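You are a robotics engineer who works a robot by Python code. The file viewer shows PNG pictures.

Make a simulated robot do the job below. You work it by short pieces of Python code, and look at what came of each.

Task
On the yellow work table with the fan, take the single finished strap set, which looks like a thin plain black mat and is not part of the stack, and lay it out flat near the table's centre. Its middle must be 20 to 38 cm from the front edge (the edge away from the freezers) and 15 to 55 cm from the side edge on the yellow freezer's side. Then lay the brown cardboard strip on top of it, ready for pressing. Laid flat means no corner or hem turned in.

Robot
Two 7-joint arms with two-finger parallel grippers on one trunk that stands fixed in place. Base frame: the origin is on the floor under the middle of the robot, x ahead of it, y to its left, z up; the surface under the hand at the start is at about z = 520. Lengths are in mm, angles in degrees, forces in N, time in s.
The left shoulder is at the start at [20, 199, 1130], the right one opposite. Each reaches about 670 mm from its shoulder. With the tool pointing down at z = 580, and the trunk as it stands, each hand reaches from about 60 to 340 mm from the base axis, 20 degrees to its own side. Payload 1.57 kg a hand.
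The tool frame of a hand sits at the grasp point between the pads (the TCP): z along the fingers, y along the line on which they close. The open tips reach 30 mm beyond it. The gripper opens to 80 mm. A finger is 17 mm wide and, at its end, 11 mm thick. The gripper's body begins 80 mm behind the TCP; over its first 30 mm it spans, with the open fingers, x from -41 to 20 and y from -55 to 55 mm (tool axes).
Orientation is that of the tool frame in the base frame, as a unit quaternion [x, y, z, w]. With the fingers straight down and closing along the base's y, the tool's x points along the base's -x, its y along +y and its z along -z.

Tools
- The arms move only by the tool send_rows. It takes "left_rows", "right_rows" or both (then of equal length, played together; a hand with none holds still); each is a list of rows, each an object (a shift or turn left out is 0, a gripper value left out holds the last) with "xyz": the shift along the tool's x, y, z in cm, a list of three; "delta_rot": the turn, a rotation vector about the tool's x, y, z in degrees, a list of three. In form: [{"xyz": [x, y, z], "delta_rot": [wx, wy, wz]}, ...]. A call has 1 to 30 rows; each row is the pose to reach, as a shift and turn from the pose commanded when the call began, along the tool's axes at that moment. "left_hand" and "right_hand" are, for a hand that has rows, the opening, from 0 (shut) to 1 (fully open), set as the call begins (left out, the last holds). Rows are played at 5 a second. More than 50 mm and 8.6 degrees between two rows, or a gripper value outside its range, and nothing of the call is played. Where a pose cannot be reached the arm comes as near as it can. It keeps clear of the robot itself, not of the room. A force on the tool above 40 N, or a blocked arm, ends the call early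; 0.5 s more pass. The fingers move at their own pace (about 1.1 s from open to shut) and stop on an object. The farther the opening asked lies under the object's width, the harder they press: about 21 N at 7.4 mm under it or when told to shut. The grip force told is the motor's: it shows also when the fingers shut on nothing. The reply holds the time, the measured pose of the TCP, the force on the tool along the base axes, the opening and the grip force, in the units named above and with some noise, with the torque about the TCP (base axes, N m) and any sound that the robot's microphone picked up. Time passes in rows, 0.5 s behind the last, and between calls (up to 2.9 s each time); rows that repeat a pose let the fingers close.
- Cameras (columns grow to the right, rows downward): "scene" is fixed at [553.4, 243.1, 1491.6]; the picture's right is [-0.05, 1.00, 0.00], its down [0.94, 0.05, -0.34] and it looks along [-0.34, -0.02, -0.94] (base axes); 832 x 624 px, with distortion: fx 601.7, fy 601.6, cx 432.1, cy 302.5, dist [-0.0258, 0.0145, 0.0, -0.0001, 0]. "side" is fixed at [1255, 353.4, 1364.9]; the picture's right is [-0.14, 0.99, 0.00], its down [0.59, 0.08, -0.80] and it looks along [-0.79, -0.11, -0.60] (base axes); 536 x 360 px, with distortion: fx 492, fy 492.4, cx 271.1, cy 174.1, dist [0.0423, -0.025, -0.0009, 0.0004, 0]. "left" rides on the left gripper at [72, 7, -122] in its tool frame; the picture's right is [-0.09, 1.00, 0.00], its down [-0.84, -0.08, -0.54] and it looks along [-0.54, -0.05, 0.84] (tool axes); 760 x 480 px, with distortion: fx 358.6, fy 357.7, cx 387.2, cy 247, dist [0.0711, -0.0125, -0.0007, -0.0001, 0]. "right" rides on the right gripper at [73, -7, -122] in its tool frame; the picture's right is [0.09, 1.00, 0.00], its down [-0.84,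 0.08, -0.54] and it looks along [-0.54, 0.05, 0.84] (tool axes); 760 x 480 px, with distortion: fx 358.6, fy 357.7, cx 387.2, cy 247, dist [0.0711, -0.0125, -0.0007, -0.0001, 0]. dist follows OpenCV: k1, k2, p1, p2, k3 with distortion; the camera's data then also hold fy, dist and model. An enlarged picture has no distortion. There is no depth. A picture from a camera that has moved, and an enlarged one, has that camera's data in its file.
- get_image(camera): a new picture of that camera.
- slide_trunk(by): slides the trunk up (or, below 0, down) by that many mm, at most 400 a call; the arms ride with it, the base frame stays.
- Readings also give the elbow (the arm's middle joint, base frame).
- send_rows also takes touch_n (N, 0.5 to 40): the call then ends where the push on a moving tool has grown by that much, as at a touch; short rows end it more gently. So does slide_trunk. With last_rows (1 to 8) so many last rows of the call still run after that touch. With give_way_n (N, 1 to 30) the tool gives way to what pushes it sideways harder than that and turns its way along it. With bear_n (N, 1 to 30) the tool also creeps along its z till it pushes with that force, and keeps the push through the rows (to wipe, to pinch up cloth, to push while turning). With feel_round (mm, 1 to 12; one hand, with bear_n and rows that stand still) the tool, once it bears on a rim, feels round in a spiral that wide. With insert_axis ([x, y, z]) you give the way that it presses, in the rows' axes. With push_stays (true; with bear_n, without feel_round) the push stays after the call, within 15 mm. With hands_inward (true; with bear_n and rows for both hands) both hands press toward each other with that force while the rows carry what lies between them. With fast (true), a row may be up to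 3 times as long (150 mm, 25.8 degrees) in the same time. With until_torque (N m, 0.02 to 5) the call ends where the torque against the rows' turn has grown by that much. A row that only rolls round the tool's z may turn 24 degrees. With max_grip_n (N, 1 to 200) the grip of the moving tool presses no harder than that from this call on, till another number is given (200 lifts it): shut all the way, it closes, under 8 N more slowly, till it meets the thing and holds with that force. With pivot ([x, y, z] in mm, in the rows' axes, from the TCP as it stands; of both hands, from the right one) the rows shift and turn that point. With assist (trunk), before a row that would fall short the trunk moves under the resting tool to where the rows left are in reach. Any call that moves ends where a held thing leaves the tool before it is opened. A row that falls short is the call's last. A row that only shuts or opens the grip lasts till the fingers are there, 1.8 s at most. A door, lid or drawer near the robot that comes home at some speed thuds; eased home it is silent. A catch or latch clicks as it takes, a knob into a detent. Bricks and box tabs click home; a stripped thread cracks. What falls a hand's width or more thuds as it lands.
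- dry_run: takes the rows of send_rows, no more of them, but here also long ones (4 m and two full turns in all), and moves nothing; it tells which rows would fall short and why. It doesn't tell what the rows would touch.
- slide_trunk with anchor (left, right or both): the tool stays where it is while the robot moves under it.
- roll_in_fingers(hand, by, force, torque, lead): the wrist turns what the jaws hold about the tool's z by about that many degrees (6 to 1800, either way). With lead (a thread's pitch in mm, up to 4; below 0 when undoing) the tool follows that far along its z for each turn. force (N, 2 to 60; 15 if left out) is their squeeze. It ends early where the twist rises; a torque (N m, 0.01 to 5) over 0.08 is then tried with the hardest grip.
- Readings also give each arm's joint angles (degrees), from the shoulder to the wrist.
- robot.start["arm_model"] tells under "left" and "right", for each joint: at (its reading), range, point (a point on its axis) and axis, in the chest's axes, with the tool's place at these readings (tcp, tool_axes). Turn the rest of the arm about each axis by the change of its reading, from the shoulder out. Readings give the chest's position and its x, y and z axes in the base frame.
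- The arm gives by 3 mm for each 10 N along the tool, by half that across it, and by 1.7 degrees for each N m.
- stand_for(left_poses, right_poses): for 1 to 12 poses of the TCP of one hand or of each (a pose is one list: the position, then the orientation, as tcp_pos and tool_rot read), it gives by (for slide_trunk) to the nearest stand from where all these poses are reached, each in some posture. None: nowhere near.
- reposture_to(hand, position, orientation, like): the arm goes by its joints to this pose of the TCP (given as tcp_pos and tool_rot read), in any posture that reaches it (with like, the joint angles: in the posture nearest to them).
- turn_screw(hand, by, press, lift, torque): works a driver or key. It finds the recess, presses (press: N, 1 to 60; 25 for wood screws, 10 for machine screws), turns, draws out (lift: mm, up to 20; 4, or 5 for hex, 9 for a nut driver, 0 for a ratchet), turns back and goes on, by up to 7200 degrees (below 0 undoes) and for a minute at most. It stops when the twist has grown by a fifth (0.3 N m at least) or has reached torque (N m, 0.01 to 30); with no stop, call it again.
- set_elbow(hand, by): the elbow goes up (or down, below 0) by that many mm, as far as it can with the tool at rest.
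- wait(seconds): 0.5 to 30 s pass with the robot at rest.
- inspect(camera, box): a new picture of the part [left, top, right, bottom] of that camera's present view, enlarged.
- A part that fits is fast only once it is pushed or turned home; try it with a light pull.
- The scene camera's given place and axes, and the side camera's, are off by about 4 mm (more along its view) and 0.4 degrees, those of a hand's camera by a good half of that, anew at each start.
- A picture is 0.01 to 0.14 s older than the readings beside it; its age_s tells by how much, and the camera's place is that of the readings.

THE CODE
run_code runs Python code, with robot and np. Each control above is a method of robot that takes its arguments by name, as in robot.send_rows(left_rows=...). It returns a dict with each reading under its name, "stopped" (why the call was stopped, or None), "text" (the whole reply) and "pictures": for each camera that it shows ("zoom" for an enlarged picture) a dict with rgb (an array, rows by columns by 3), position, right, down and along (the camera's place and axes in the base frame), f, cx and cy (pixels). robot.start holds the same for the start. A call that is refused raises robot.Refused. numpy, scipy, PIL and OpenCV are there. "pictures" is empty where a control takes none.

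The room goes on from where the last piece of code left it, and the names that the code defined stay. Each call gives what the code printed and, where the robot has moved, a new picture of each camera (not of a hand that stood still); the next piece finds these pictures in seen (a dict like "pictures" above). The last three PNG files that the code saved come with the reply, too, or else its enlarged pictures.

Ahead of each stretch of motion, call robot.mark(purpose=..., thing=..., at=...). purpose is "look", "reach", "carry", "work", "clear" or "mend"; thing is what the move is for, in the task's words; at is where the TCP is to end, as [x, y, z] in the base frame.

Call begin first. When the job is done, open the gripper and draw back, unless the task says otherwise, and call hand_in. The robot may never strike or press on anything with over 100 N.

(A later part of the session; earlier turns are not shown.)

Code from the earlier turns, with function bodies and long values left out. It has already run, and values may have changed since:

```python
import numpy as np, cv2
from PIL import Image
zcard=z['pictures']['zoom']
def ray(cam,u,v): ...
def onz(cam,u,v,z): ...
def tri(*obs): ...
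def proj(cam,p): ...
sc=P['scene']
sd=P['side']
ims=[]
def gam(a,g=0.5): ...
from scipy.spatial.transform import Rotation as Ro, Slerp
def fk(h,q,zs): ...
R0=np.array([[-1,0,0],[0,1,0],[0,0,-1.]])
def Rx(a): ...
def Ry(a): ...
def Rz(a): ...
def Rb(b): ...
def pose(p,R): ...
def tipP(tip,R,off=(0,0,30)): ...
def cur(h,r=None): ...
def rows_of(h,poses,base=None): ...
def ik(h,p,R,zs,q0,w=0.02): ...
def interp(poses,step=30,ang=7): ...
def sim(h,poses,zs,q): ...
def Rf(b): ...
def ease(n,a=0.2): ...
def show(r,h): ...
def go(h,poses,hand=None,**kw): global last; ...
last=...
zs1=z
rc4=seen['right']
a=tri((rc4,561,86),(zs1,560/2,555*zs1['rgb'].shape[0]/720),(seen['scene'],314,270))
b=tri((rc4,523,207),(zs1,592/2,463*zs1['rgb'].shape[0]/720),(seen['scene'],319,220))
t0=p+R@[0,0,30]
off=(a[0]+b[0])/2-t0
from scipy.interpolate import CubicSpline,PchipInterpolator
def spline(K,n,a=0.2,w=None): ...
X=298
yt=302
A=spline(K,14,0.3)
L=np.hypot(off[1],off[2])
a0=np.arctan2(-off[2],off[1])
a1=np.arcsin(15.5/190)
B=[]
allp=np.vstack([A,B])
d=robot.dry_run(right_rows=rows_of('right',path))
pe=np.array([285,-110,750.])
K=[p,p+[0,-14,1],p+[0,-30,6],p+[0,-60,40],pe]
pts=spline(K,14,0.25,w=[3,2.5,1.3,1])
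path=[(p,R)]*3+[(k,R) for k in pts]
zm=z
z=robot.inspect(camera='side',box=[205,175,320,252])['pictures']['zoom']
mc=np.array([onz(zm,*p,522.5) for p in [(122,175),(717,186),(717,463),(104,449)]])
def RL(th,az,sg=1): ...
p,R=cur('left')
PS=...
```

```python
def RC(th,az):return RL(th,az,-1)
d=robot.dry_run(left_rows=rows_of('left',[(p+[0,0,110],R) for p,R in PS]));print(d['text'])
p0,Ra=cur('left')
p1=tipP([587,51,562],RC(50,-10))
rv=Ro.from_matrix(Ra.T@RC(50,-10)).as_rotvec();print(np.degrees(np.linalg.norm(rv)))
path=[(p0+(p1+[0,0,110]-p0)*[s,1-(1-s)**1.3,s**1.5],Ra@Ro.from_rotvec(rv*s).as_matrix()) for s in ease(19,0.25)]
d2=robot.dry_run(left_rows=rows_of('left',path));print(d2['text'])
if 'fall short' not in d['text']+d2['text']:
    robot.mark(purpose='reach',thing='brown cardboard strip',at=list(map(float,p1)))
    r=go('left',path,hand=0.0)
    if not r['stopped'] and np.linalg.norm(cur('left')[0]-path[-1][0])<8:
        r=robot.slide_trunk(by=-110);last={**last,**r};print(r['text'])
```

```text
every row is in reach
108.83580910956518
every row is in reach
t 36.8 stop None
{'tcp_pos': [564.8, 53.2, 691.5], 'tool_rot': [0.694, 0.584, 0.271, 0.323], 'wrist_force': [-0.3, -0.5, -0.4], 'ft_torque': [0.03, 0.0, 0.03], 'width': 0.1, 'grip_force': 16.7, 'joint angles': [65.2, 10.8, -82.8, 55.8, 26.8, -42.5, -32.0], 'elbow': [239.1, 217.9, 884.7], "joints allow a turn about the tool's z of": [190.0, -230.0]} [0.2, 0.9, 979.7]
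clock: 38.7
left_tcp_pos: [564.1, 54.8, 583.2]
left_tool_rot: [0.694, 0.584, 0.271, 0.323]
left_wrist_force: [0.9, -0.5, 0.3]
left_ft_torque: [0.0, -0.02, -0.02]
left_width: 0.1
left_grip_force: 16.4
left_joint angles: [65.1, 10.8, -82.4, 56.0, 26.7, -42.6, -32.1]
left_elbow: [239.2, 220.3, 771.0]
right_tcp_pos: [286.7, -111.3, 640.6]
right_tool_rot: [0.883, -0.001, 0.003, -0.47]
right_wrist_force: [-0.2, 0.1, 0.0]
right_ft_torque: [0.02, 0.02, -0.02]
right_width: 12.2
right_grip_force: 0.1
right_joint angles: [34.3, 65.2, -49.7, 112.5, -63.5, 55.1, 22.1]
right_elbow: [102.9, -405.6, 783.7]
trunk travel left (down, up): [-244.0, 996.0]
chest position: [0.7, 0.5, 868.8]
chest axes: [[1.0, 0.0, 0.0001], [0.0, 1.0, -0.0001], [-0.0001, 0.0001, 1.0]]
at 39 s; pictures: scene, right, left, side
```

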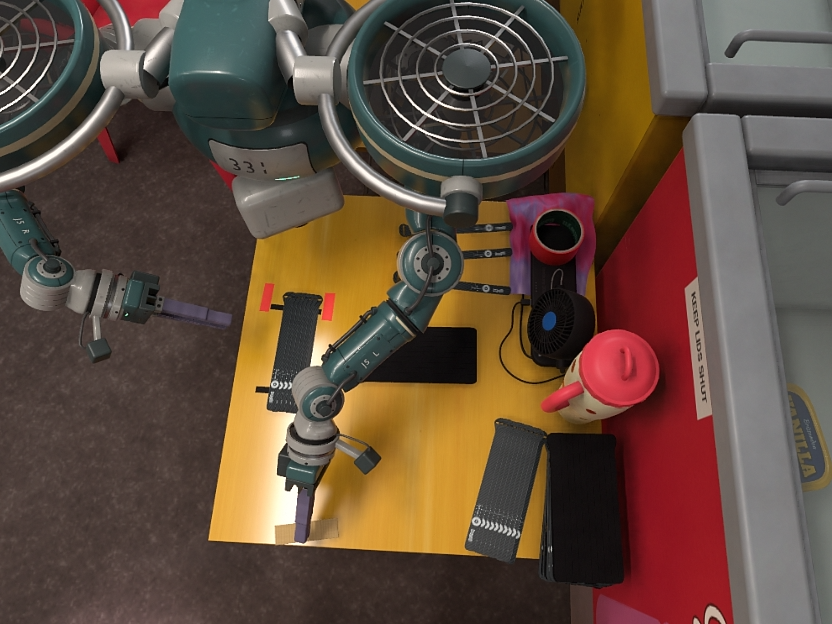

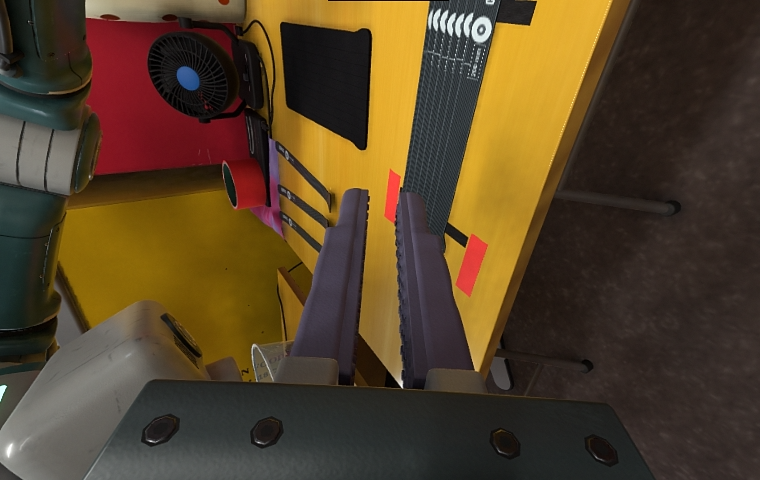

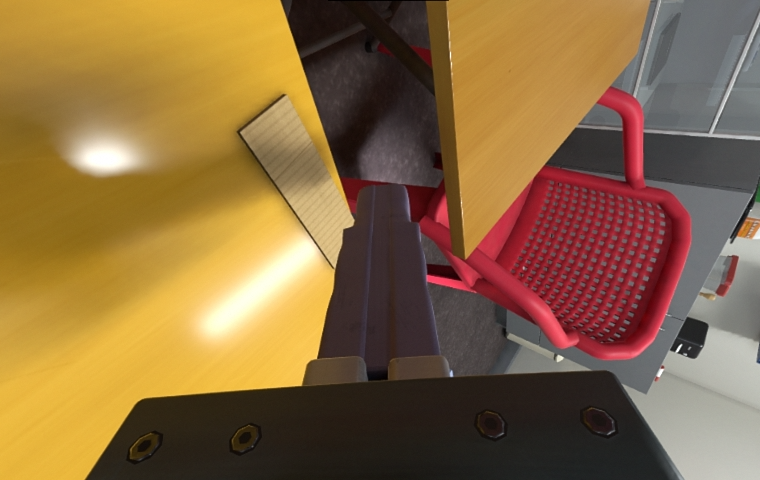

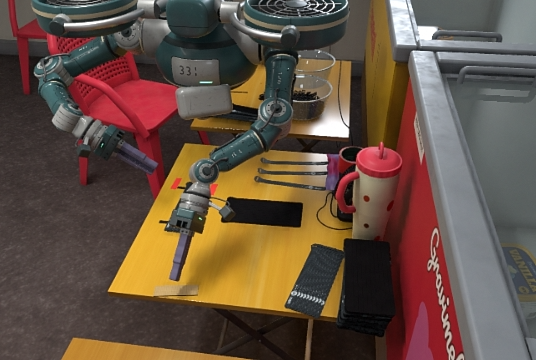

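```python
lc2=seen['left']
a,b,c=[onz(lc2,*p,522.5) for p in [(240,131),(287,95),(334,264)]];print(a,b,c)
u=(c-a)/np.linalg.norm(c-a);cc=(a+b)/2+u*47.3;print('strip centre',cc,u)
LO=np.array([0,-10,29.])
if np.linalg.norm(cc[:2]-[582,50])<8:
    tx,ty=(cc[:2]+[582,50])/2
    robot.mark(purpose='reach',thing='brown cardboard strip',at=list(map(float,tipP([tx,ty,522.5],RC(50,-10),LO))))
    zs=[552,547,542,537,532,528,526,524.8,523.8,522.8,521.8,520.8,519.8,518.8,517.8,516.8]
    r=go('left',[(tipP([tx,ty,z],RC(50,-10),LO),RC(50,-10)) for z in zs],touch_n=2.5)
    p,R=cur('left');print('contact',p+R@LO)
```

```text
[556.23125956  95.18696299 522.5       ] [583.10541357  99.23787622 522.5       ] [572.3627038    6.24237666 522.5       ]
strip centre [578.10920521  50.6716661  522.5       ] [ 0.17845388 -0.98394828  0.        ]
t 41.4 stop stopped in row 11 (left hand): the force on the tool changed by as much as was asked; the commanded pose now lies on the row's line, as far along as the tool got
{'tcp_pos': [565.0, 52.3, 551.2], 'tool_rot': [0.697, 0.58, 0.271, 0.324], 'wrist_force': [-0.3, -0.9, 1.1], 'ft_torque': [0.01, -0.02, 0.0], 'width': 0.1, 'grip_force': 16.7, 'joint angles': [61.9, 6.6, -83.0, 46.0, 24.6, -35.4, -32.5], 'elbow': [235.0, 200.8, 756.3], "joints allow a turn about the tool's z of": [190.0, -230.0]} [0.7, 0.6, 868.7]
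contact [580.515973    49.49890948 524.88634435]
at 41 s; pictures: scene, left, side
```

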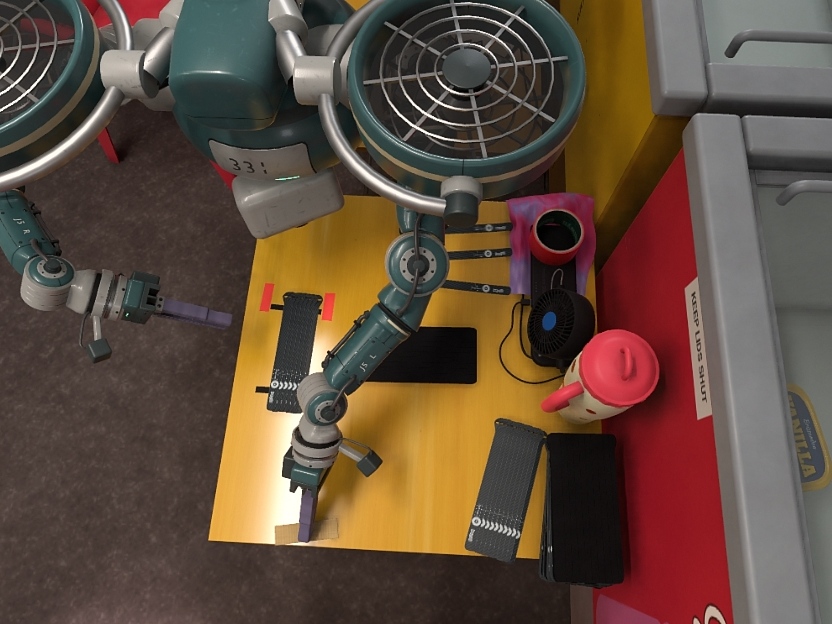

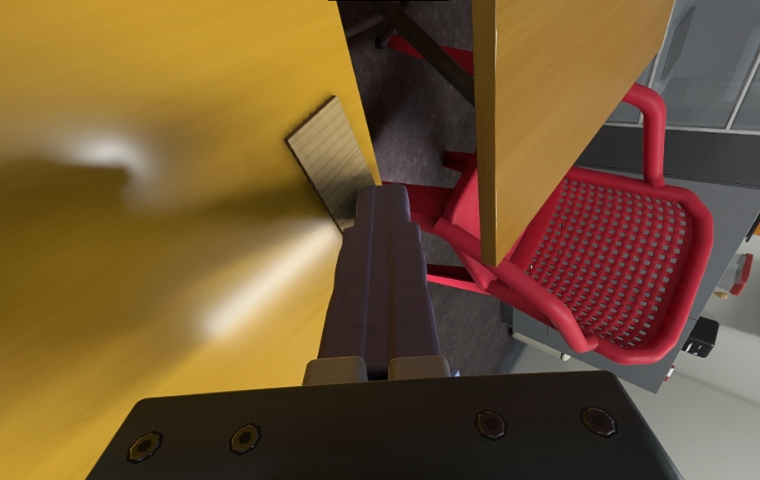

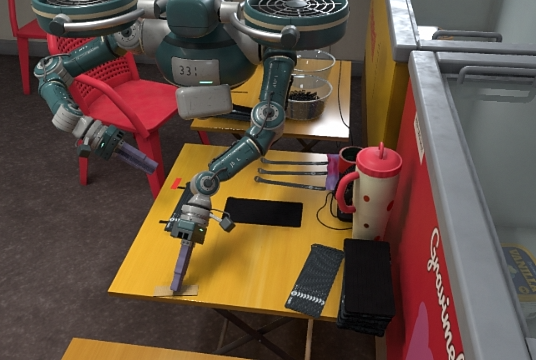

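```python
LO=np.array([0,-11,30.])
p,R=cur('left');t0=p+R@LO
t1=np.array([430,120,t0[2]-0.5])
robot.mark(purpose='work',thing='brown cardboard strip',at=list(map(float,tipP(t1,RC(15,-10),LO))))
path=[(p+[0,0,-0.5],R)]*3+[(tipP(t0+[0,0,-0.5]+(t1-t0)*[s,s,0],RC(50-35*s,-10),LO),RC(50-35*s,-10)) for s in ease(22,0.25)]
d=robot.dry_run(left_rows=rows_of('left',path));print(d['text'])
if 'fall short' not in d['text']:
    r=go('left',path,bear_n=4,insert_axis=list(map(float,R.T@[0,0,-1])))
    p,R=cur('left');print('contact',p+R@LO)
    u,v=proj(sd,t1)
    z=robot.inspect(camera='side',box=[u-45,v-35,u+45,v+25])['pictures']['zoom'];Image.fromarray(z['rgb']).save('a.png');zc2=z
```

```text
every row is in reach
t 46.9 stop None
{'tcp_pos': [431.9, 119.5, 551.0], 'tool_rot': [0.759, 0.636, 0.087, 0.105], 'wrist_force': [3.4, -0.4, 2.4], 'ft_torque': [0.02, -0.08, 0.01], 'width': 0.1, 'grip_force': 16.3, 'joint angles': [65.8, 28.4, -80.2, 82.4, 58.4, -73.9, -45.0], 'elbow': [223.8, 289.6, 785.9], "joints allow a turn about the tool's z of": [130.0, -270.0]} [0.0, -0.6, 869.6]
contact [429.44778912 119.88796062 519.14350697]
at 47 s; pictures: scene, left, side, a.png
```

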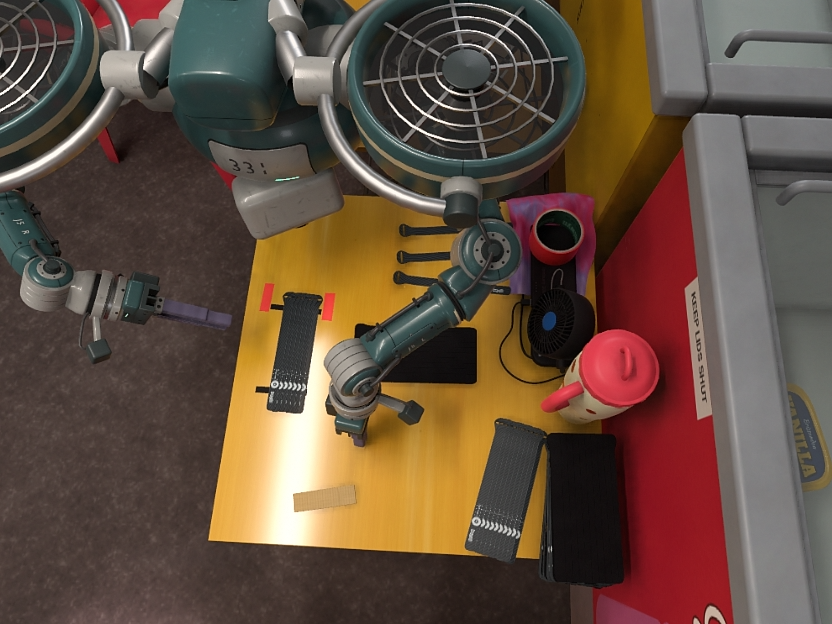

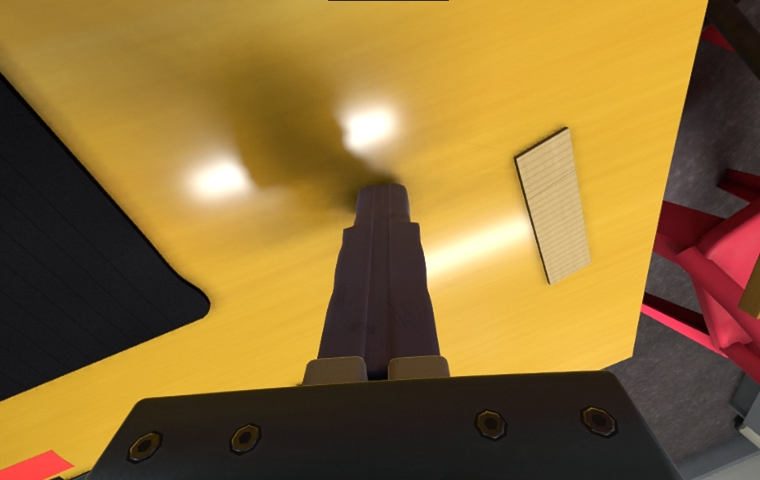

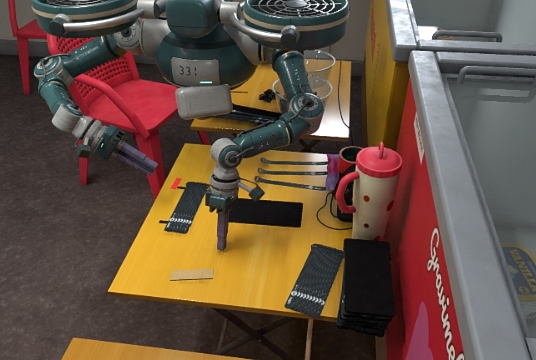

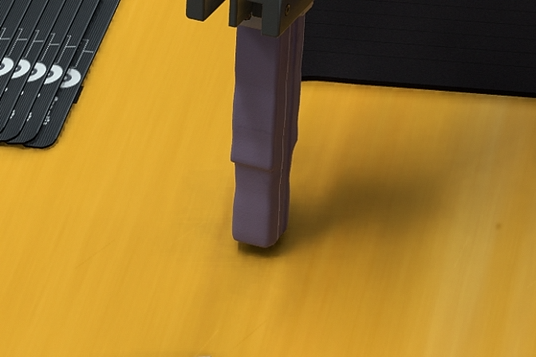

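```python
lc3=seen['left']
C=np.array([onz(lc3,*p,522.5) for p in [(517,158),(568,128),(591,262),(551,284)]]);print(C.round(1),C.mean(0))
C2=np.array([onz(seen['scene'],*p,522.5) for p in [(354,484),(355.5,503),(294.5,511.5),(293.5,493)]]);print(C2.round(1),C2.mean(0))
cc=C.mean(0)
th=np.array([cc[0]+14+11,cc[1]-3,520.5])
p,R=cur('left');t0=p+R@LO
robot.mark(purpose='mend',thing='brown cardboard strip',at=list(map(float,tipP(th,RC(40,5),LO))))
K=[[*t0,15,-10],[*(t0+[8,-3,18]),17,-9],[*(th+[-40,14,28]),34,1],[*(th+[-2,0,16]),40,5],[*th,40,5]]
A=spline(K,14,0.25,w=[2,1,1.3,3])
path=[(tipP(k[:3],RC(*k[3:]),LO),RC(*k[3:])) for k in A]
d=robot.dry_run(left_rows=rows_of('left',path));print(d['text'])
if 'fall short' not in d['text']:
    r=go('left',path)
    p,R=cur('left');print('contact',p+R@LO)
```

```text
[[506.1 115.3 522.5]
 [532.5 120.4 522.5]
 [550.9  28.2 522.5]
 [523.8  23.1 522.5]] [528.33973354  71.76481041 522.5       ]
[[509.5 119.7 522.5]
 [537.3 124.7 522.5]
 [554.9  32.8 522.5]
 [528.1  27.8 522.5]] [532.45457455  76.24602035 522.5       ]
every row is in reach
t 50.0 stop None
{'tcp_pos': [541.3, 69.5, 549.4], 'tool_rot': [0.634, 0.695, 0.252, 0.226], 'wrist_force': [-1.2, 0.6, 2.5], 'ft_torque': [-0.05, 0.0, 0.06], 'width': 0.1, 'grip_force': 16.8, 'joint angles': [64.5, 3.6, -81.9, 47.5, 30.3, -55.5, -24.9], 'elbow': [241.1, 188.8, 768.8], "joints allow a turn about the tool's z of": [160.0, -230.0]} [1.1, 0.6, 868.3]
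contact [551.87400599  70.65681684 519.26941467]
at 50 s; pictures: scene, left, side
```

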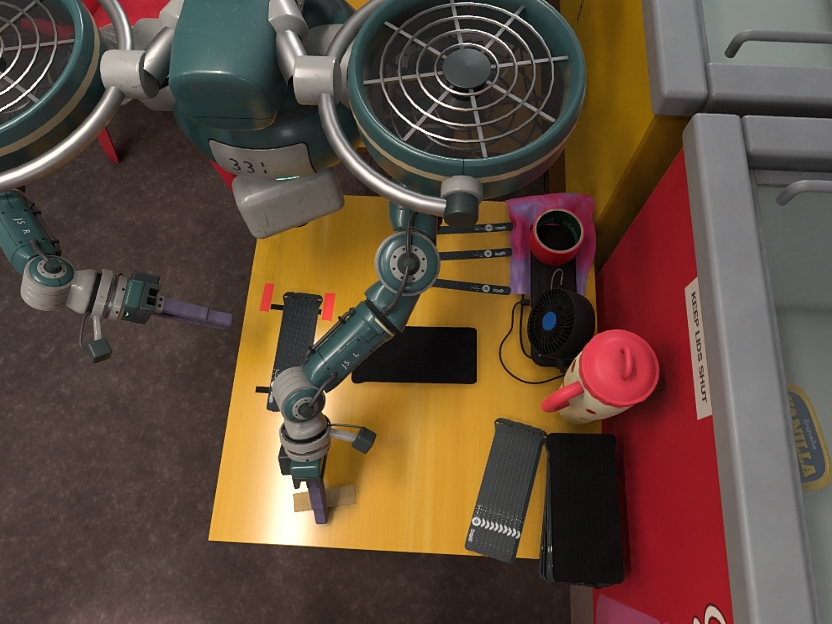

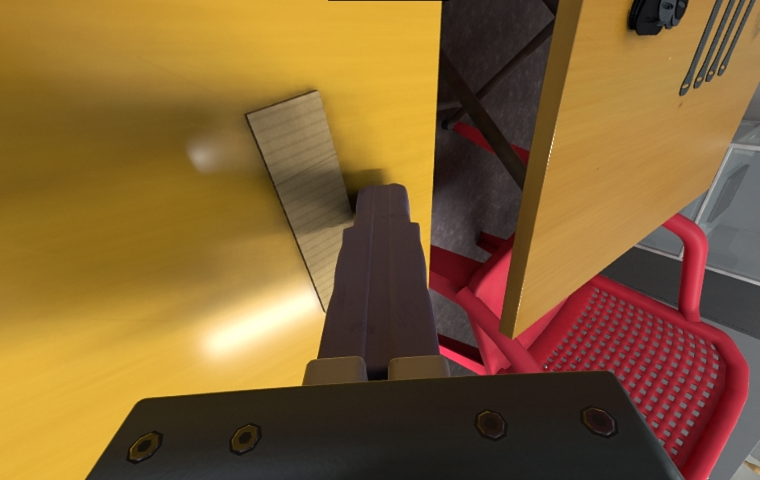

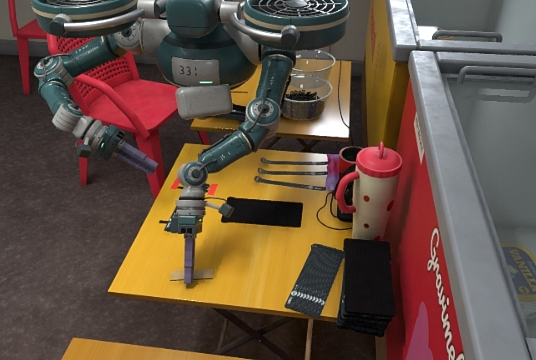

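```python
p,R=cur('left');t0=p+R@LO
t1=np.array([447,100,t0[2]-0.7])
robot.mark(purpose='work',thing='brown cardboard strip',at=list(map(float,tipP(t1,RC(28,-3),LO))))
path=[(tipP(t0+[0,0,-0.3]+(t1-t0)*[s,s**1.25,s],RC(40-12*s,5-8*s),LO),RC(40-12*s,5-8*s)) for s in ease(20,0.25)]
r=go('left',path,bear_n=3,insert_axis=list(map(float,R.T@[0,0,-1])))
p,R=cur('left');print('contact',p+R@LO)
u,v=proj(sd,t1)
z=robot.inspect(camera='side',box=[u-45,v-35,u+45,v+25])['pictures']['zoom'];Image.fromarray(z['rgb']).save('a.png');zc2=z
```

```text
t 54.3 stop None
{'tcp_pos': [445.2, 99.1, 551.4], 'tool_rot': [0.704, 0.668, 0.166, 0.177], 'wrist_force': [1.4, 0.0, 1.9], 'ft_torque': [-0.02, -0.02, 0.02], 'width': 0.1, 'grip_force': 16.9, 'joint angles': [61.3, 27.4, -80.6, 89.7, 39.9, -71.5, -26.6], 'elbow': [219.3, 289.4, 764.8], "joints allow a turn about the tool's z of": [170.0, -250.0]} [1.5, 0.5, 868.2]
contact [449.60322766  98.77884184 519.7533818 ]
at 54 s; pictures: scene, left, side, a.png
```

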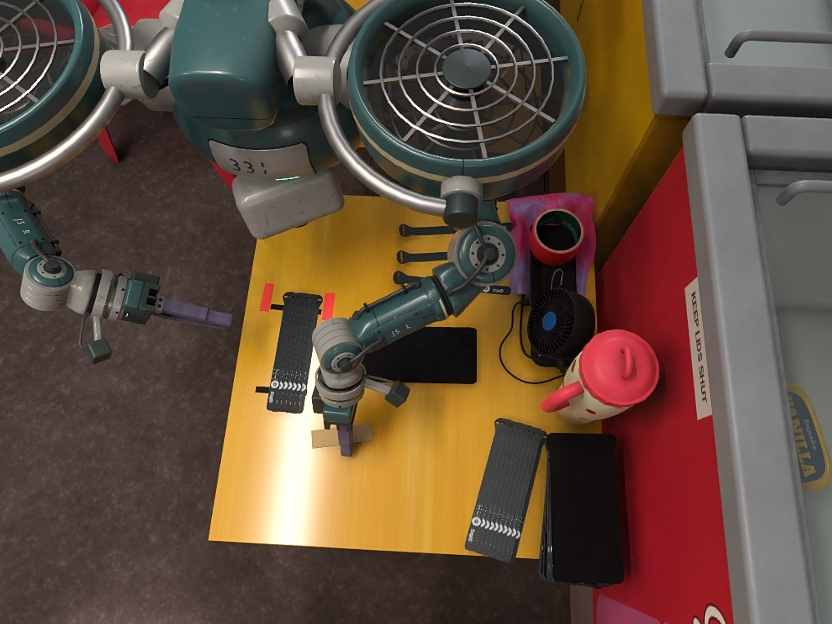

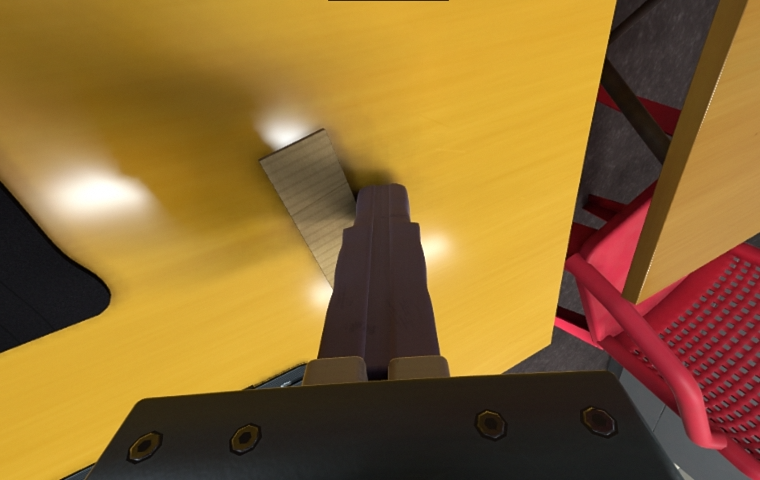

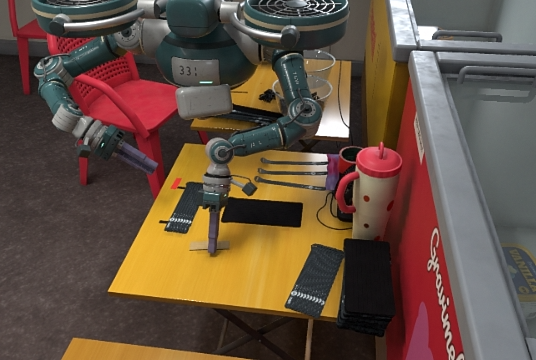

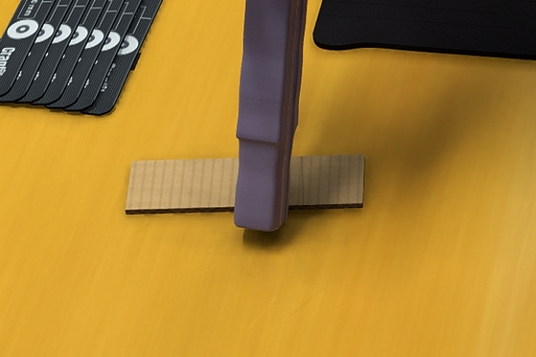

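```python
lc4=seen['left']
a,b,c=[onz(lc4,*p,522.7) for p in [(260,162),(324,131),(331,286)]];print(a,b,c)
u=(c-a)/np.linalg.norm(c-a);cc=(a+b)/2+u*47.2;az=np.degrees(np.arctan2(u[0],-u[1]));print('strip centre',cc,az)
C2=np.array([onz(zc2,*p,522.5) for p in [(132,161),(364,155),(362,203),(125,209)]]);print(C2.round(1),C2.mean(0))
p,R=cur('left');t0=p+R@[0,0,30]
if np.linalg.norm(cc-C2.mean(0))<8:
    robot.mark(purpose='reach',thing='brown cardboard strip',at=[float(cc[0]),float(cc[1]),550.])
    K=[[*t0,28,-3],[*(t0+[0,0,13]),21,1],[cc[0],cc[1],544,0,az]]
    A=spline(K,7,0.25,w=[1.3,1])
    r=go('left',[(tipP(k[:3],RC(*k[3:])),RC(*k[3:])) for k in A])
    Rg=RC(0,az)
    zs=[540,536,532,528.5,525.5,523.5,522,521,520.2,519.5,518.8,518.1,517.4,516.7]
    r=go('left',[(tipP([cc[0],cc[1],z],Rg),Rg) for z in zs],hand=0.58,touch_n=2.5)
    p,R=cur('left');print('tips',p+R@[0,-23,30],p+R@[0,23,30])
    u_,v_=proj(sd,cc)
    z=robot.inspect(camera='side',box=[u_-45,v_-35,u_+45,v_+25])['pictures']['zoom'];Image.fromarray(z['rgb']).save('a.png')
```

```text
[411.80561795 132.67482795 522.7       ] [438.18535571 137.28045467 522.7       ] [423.57664137  65.88469213 522.7       ]
strip centre [433.1877122   88.49401577 522.7       ] 9.99510823947746
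[[432.4  40.2 522.5]
 [415.8 132.8 522.5]
 [442.6 137.6 522.5]
 [459.1  44.8 522.5]] [437.46858967  88.85076023 522.5       ]
t 56.3 stop None
{'tcp_pos': [430.0, 88.6, 574.2], 'tool_rot': [0.644, 0.765, -0.001, 0.0], 'wrist_force': [0.2, 0.1, 0.3], 'ft_torque': [0.0, 0.01, 0.01], 'width': 0.1, 'grip_force': 16.0, 'joint angles': [70.3, 10.2, -72.0, 54.4, 66.1, -89.7, -39.0], 'elbow': [247.4, 217.3, 794.4], "joints allow a turn about the tool's z of": [130.0, -220.0]} [1.1, 0.5, 868.2]
t 59.0 stop stopped in row 11 (left hand): the force on the tool changed by as much as was asked; the commanded pose now lies on the row's line, as far along as the tool got
{'tcp_pos': [433.6, 89.1, 551.2], 'tool_rot': [0.64, 0.768, 0.002, -0.001], 'wrist_force': [-0.4, -0.5, 0.1], 'ft_torque': [0.0, -0.03, -0.01], 'width': 46.1, 'grip_force': 0.1, 'joint angles': [68.5, 7.1, -72.8, 47.4, 64.6, -85.9, -41.7], 'elbow': [246.9, 204.0, 789.9], "joints allow a turn about the tool's z of": [130.0, -220.0]} [1.1, 0.4, 868.2]
tips [411.00780786  85.0831834  521.15906062] [456.25366724  93.37808579 521.24153972]
at 59 s; pictures: scene, left, side, a.png
```

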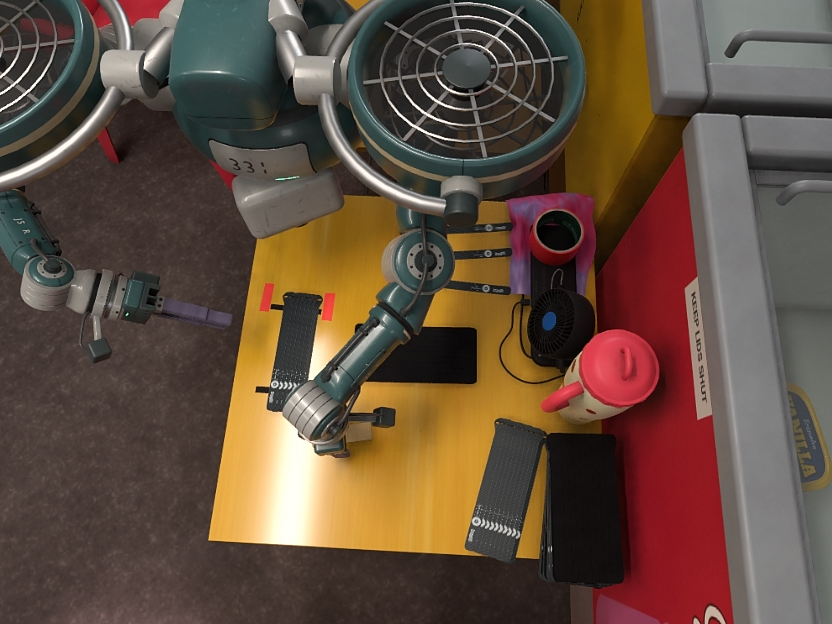

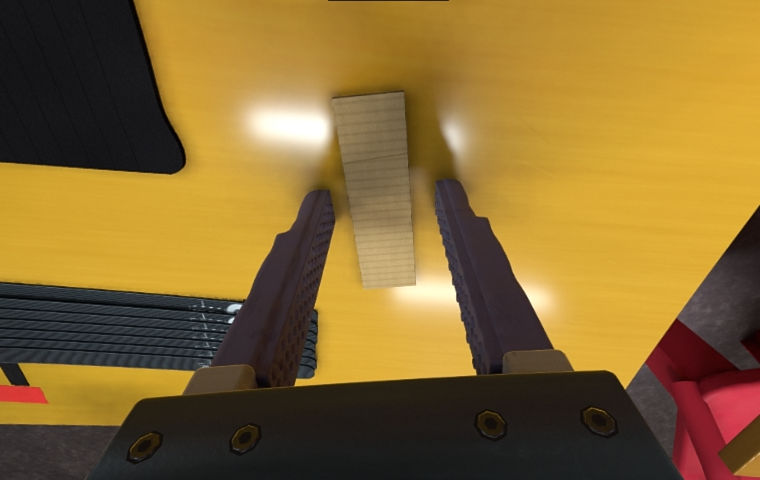

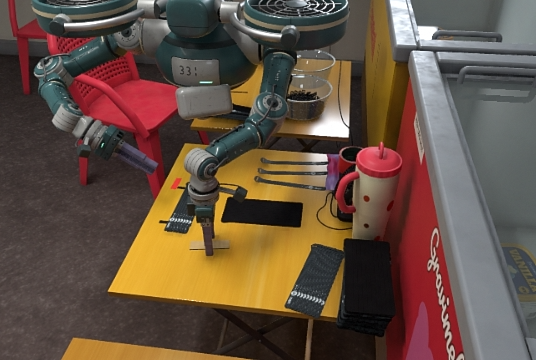

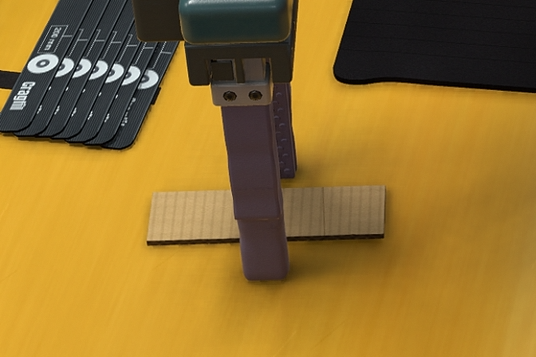

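```python
p,R=cur('left')
pg=p+[-0.7,0,-1.0]
r=go('left',[(pg,R)]*6,hand=0.0,max_grip_n=12)
pg,Rg=cur('left')
if 23<r['left_width']<31:
    robot.mark(purpose='carry',thing='brown cardboard strip',at=[295.,197.,553.])
    r=go('left',[(pg+np.array([-12*s**3,10*s**3,32*s]),Rg) for s in ease(5,0.3)])
    u_,v_=proj(sd,cur('left')[0]-[0,0,30])
    z=robot.inspect(camera='side',box=[u_-45,v_-30,u_+45,v_+30])['pictures']['zoom'];Image.fromarray(z['rgb']).save('a.png')
```

```text
t 60.7 stop None
{'tcp_pos': [434.0, 89.6, 549.9], 'tool_rot': [0.641, 0.767, 0.001, 0.0], 'wrist_force': [-0.3, 0.1, 2.5], 'mean force': [-0.23, -0.28, 2.88], 'ft_torque': [0.0, -0.01, -0.01], 'width': 27.4, 'grip_force': 12.1, 'joint angles': [68.2, 7.8, -72.7, 48.6, 64.6, -85.9, -41.2], 'elbow': [245.5, 203.9, 784.8], "joints allow a turn about the tool's z of": [130.0, -220.0]} [1.6, 0.6, 868.2]
t 62.1 stop None
{'tcp_pos': [420.9, 97.3, 581.4], 'tool_rot': [0.641, 0.767, 0.001, 0.0], 'wrist_force': [-0.6, -0.4, -0.8], 'ft_torque': [0.02, 0.01, -0.02], 'width': 27.4, 'grip_force': 12.4, 'joint angles': [69.4, 14.5, -70.8, 62.3, 66.0, -92.3, -35.7], 'elbow': [245.5, 234.6, 794.6], "joints allow a turn about the tool's z of": [140.0, -240.0]} [1.1, 0.5, 868.2]
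at 62 s; pictures: scene, left, side, a.png
```

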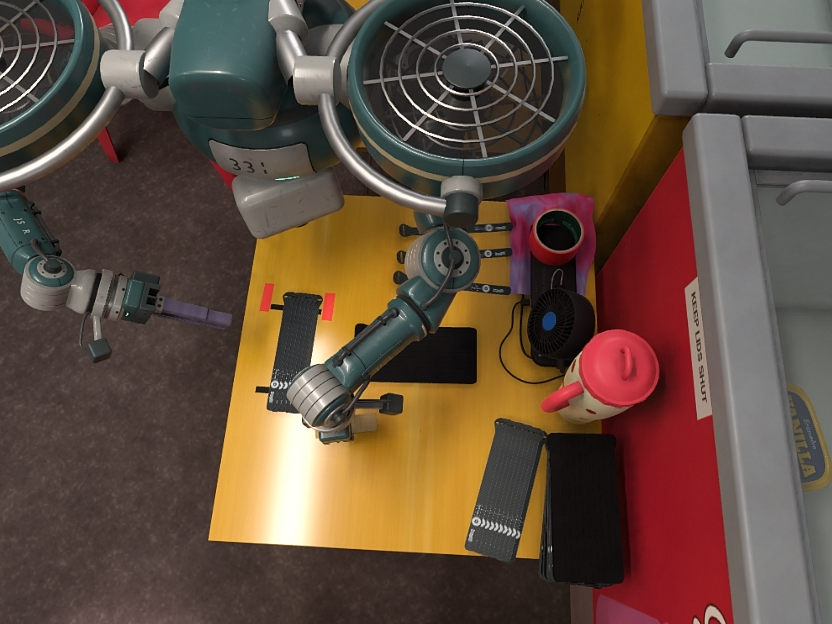

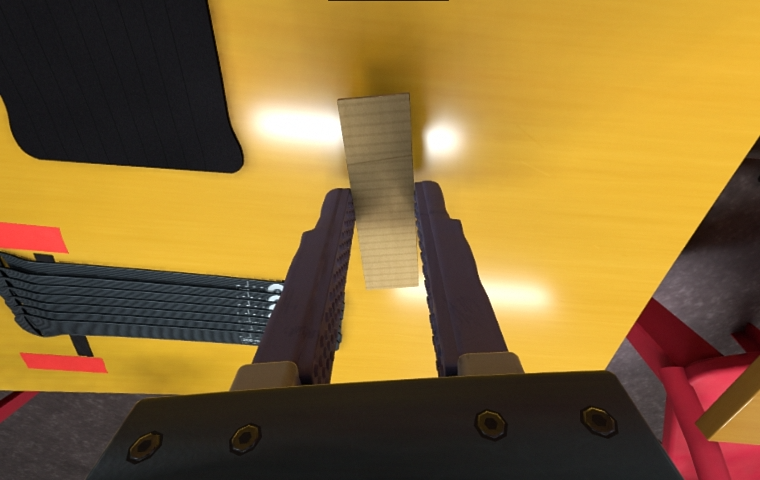

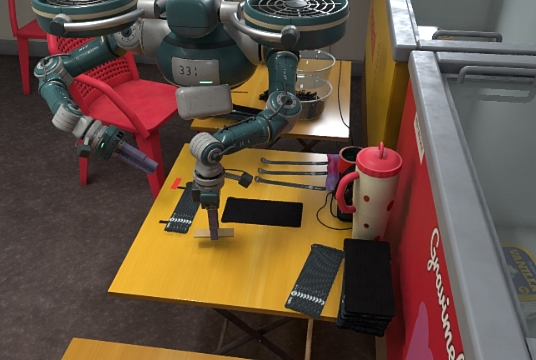

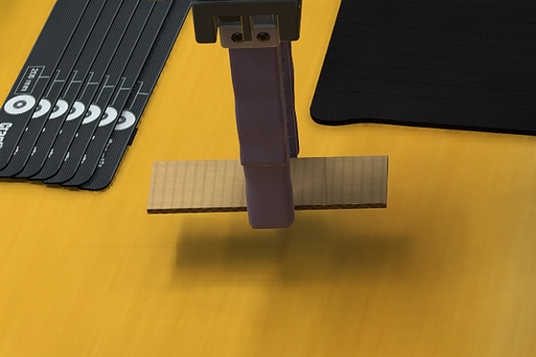

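```python
lc5=seen['left'];print('mat by hand cam',[onz(lc5,*p,522.7).round(1) for p in [(230,120),(208,5),(3,100),(130,165)]])
p,R=cur('left');t0=p+R@[0,0,30]
tg=np.array([294.5,197,531])
robot.mark(purpose='carry',thing='brown cardboard strip',at=[294.5,197.,553.])
K=[[*t0,10],[360,146,556,5],[tg[0]+4,tg[1]-3,547,1.3],[*tg,1.3]]
A=spline(K,12,0.25,w=[1,1,2.5])
path=[(tipP(k[:3],RC(0,k[3])),RC(0,k[3])) for k in A]
d=robot.dry_run(left_rows=rows_of('left',path));print(d['text'])
if 'fall short' not in d['text']:
    r=go('left',path)
    if not r['stopped']:
        Rg=RC(0,1.3)
        r=go('left',[(tipP([tg[0],tg[1],z],Rg),Rg) for z in [528.5,526.5,525,524,523.2,522.5,521.8,521.1,520.4,519.7]],touch_n=2)
        p,R=cur('left');print('tips',p+R@[0,0,30])
```

```text
mat by hand cam [array([343.8, 121.4, 522.7]), array([342.5, 165.9, 522.7]), array([246.1, 119. , 522.7]), array([291.1,  93.6, 522.7])]
every row is in reach
t 64.7 stop None
{'tcp_pos': [296.0, 199.5, 559.7], 'tool_rot': [0.701, 0.714, -0.003, 0.001], 'wrist_force': [0.1, 0.5, -0.7], 'ft_torque': [0.0, 0.01, -0.03], 'width': 27.4, 'grip_force': 11.9, 'joint angles': [53.3, 52.5, -68.7, 114.4, 67.0, -90.7, -31.2], 'elbow': [161.0, 372.6, 777.4], "joints allow a turn about the tool's z of": [140.0, -220.0]} [1.1, 0.5, 868.2]
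t 67.3 stop stopped in row 10 (left hand): the force on the tool changed by as much as was asked; the commanded pose now lies on the row's line, as far along as the tool got
{'tcp_pos': [293.7, 196.6, 553.9], 'tool_rot': [0.699, 0.715, 0.002, -0.002], 'wrist_force': [0.1, -0.4, 1.2], 'ft_torque': [0.0, 0.0, 0.01], 'width': 27.4, 'grip_force': 12.9, 'joint angles': [52.3, 51.7, -69.5, 114.5, 65.3, -90.3, -30.0], 'elbow': [161.1, 372.4, 774.4], "joints allow a turn about the tool's z of": [140.0, -220.0]} [1.1, 0.5, 868.2]
tips [293.69807968 196.76970817 523.90048008]
at 67 s; pictures: scene, left, side
```

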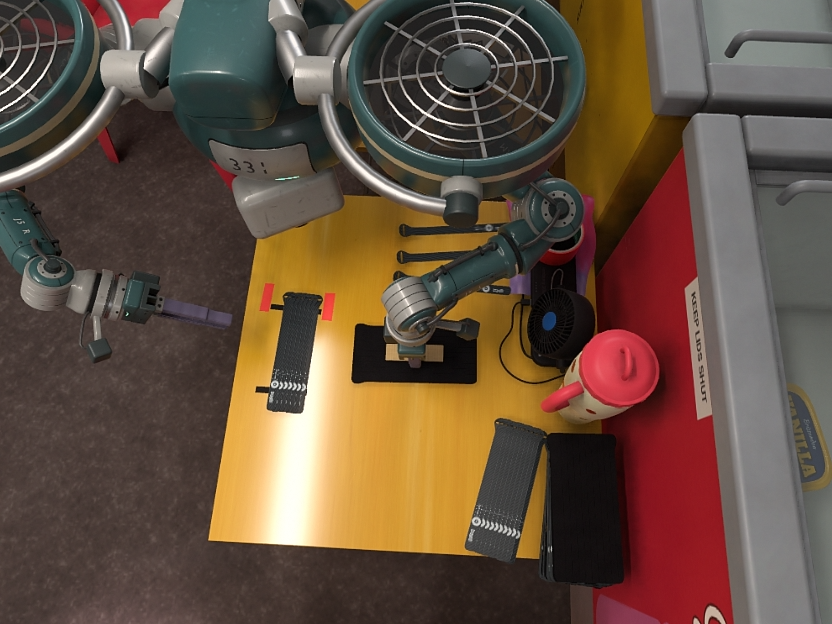

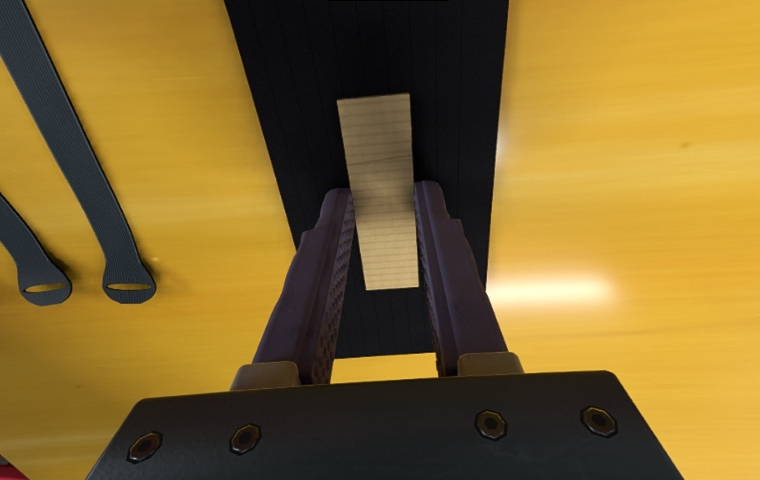

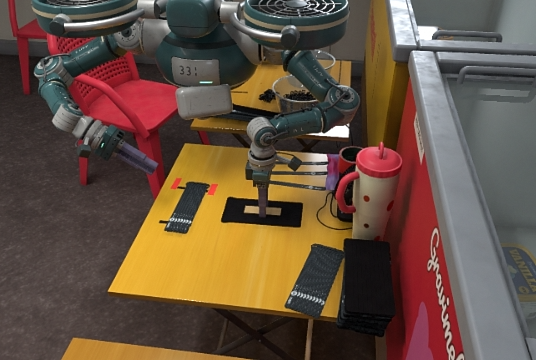

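```python
p,R=cur('left')
robot.mark(purpose='clear',thing='brown cardboard strip',at=[float(p[0]),float(p[1]),float(p[2]+225)])
path=[(p+[0,0,z],R) for z in [0.6,0.8,0.8,1.5,6,15,25]]
r=robot.send_rows(left_rows=rows_of('left',path),left_hand=1.0,right_rows=[dict(xyz=[0,0,0])]*len(path),right_hand=1.0);last={**last,**r};show(r,'left')
r=robot.slide_trunk(by=200);last={**last,**r};show(r,'left')
z=robot.inspect(camera='scene',box=[330,290,500,417])['pictures']['zoom'];Image.fromarray(gam(z['rgb'],0.7)).save('a.png');zm2=z
z=robot.inspect(camera='side',box=[205,175,320,252])['pictures']['zoom'];Image.fromarray(gam(z['rgb'],0.7)).resize((1072,720)).save('b.png');zs2=z
g=zs2['rgb'].max(2)<70
n,lab,st,cen=cv2.connectedComponentsWithStats(g.astype(np.uint8));k=1+np.argmax(st[1:,4])
cn=max(cv2.findContours((lab==k).astype(np.uint8),cv2.RETR_EXTERNAL,cv2.CHAIN_APPROX_NONE)[0],key=len)[:,0]
W=np.array([onz(zs2,u,v,521.5)[:2] for u,v in cn],np.float32);print('mat',cv2.minAreaRect(W))
```

```text
t 70.4 stop None
{'tcp_pos': [294.7, 197.4, 577.6], 'tool_rot': [0.699, 0.715, 0.002, -0.002], 'wrist_force': [-0.1, -0.8, 0.1], 'ft_torque': [0.03, 0.06, -0.03], 'width': 79.6, 'grip_force': 0.0, 'joint angles': [55.1, 52.4, -67.4, 117.0, 68.8, -94.1, -28.9], 'elbow': [161.8, 373.8, 781.6], "joints allow a turn about the tool's z of": [140.0, -210.0]} [1.1, 0.6, 868.2]
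t 73.2 stop None
{'tcp_pos': [294.2, 197.4, 776.0], 'tool_rot': [0.698, 0.716, 0.003, -0.002], 'wrist_force': [-0.9, -0.6, 0.4], 'ft_torque': [-0.02, -0.01, 0.03], 'width': 79.6, 'grip_force': 0.0, 'joint angles': [55.6, 52.5, -68.2, 116.9, 68.9, -93.7, -28.8], 'elbow': [160.6, 375.1, 980.5]} [-0.1, -0.2, 1069.0]
mat ((299.6118469238281, 196.48330688476562), (104.2781982421875, 204.33731079101562), 1.4335426092147827)
at 73 s; pictures: scene, right, left, side, a.png, b.png
```

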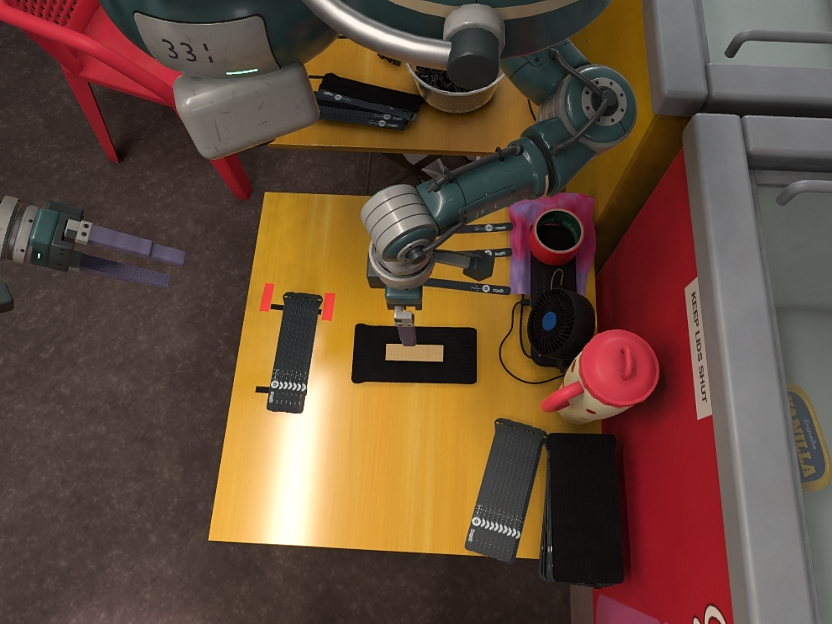

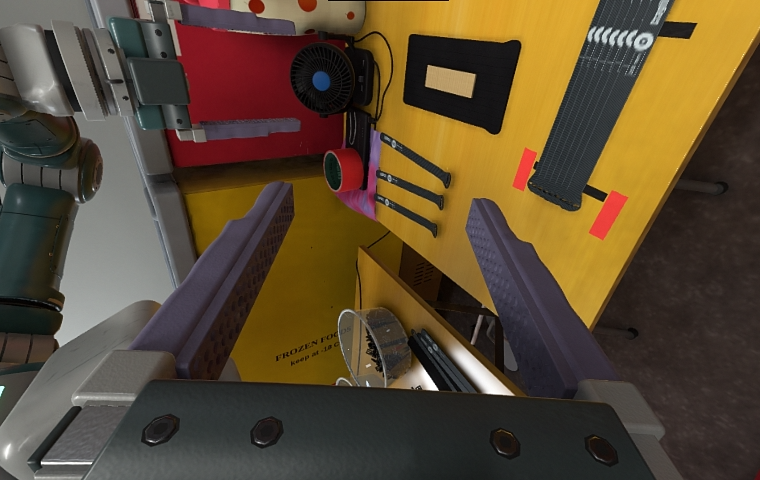

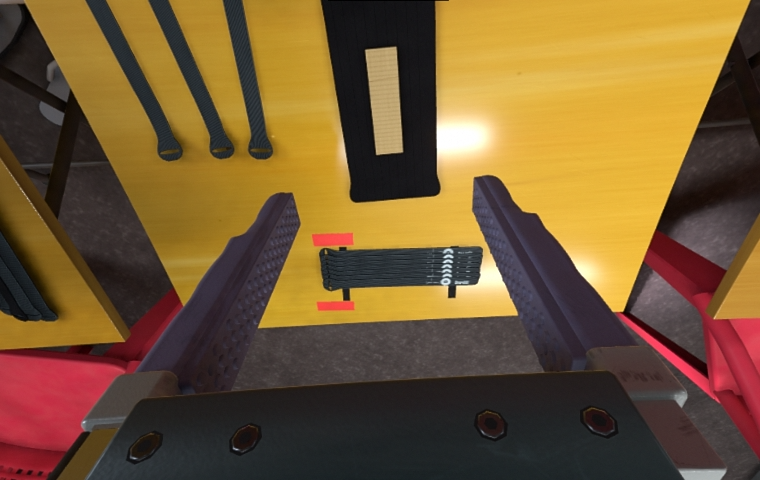

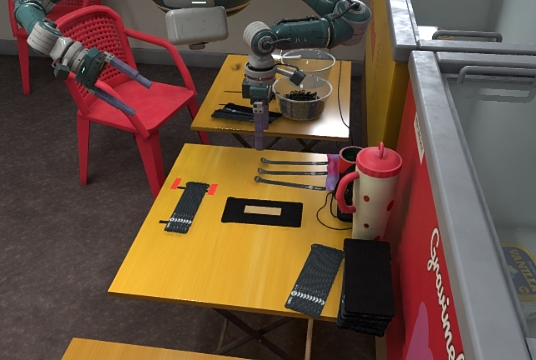

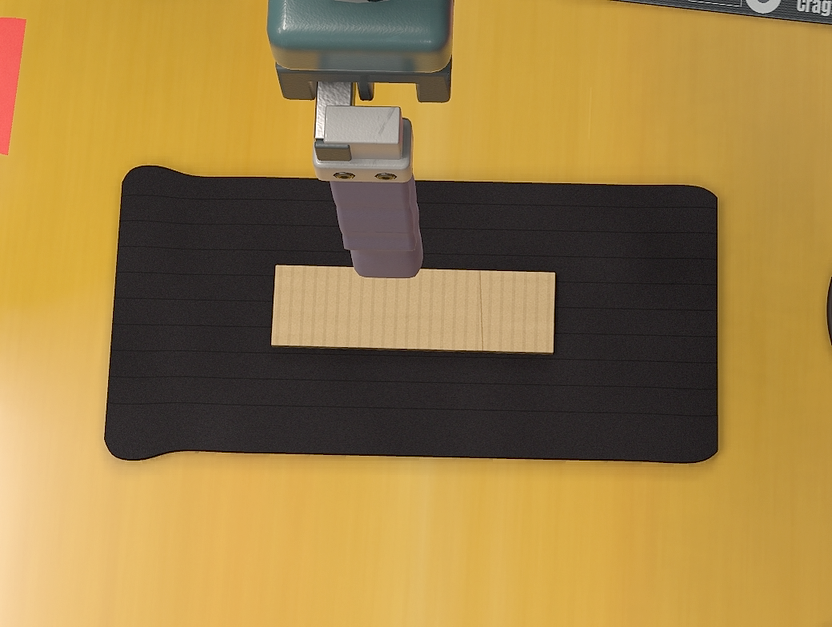

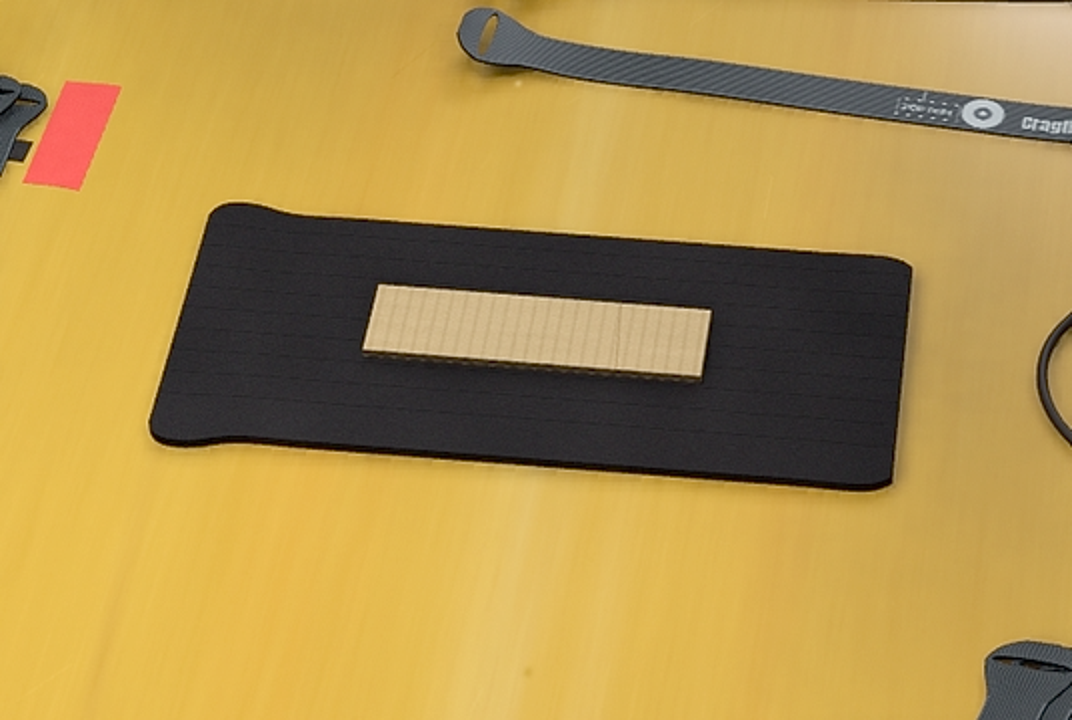

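Request:
hand_in()

```text
Handed in.
```

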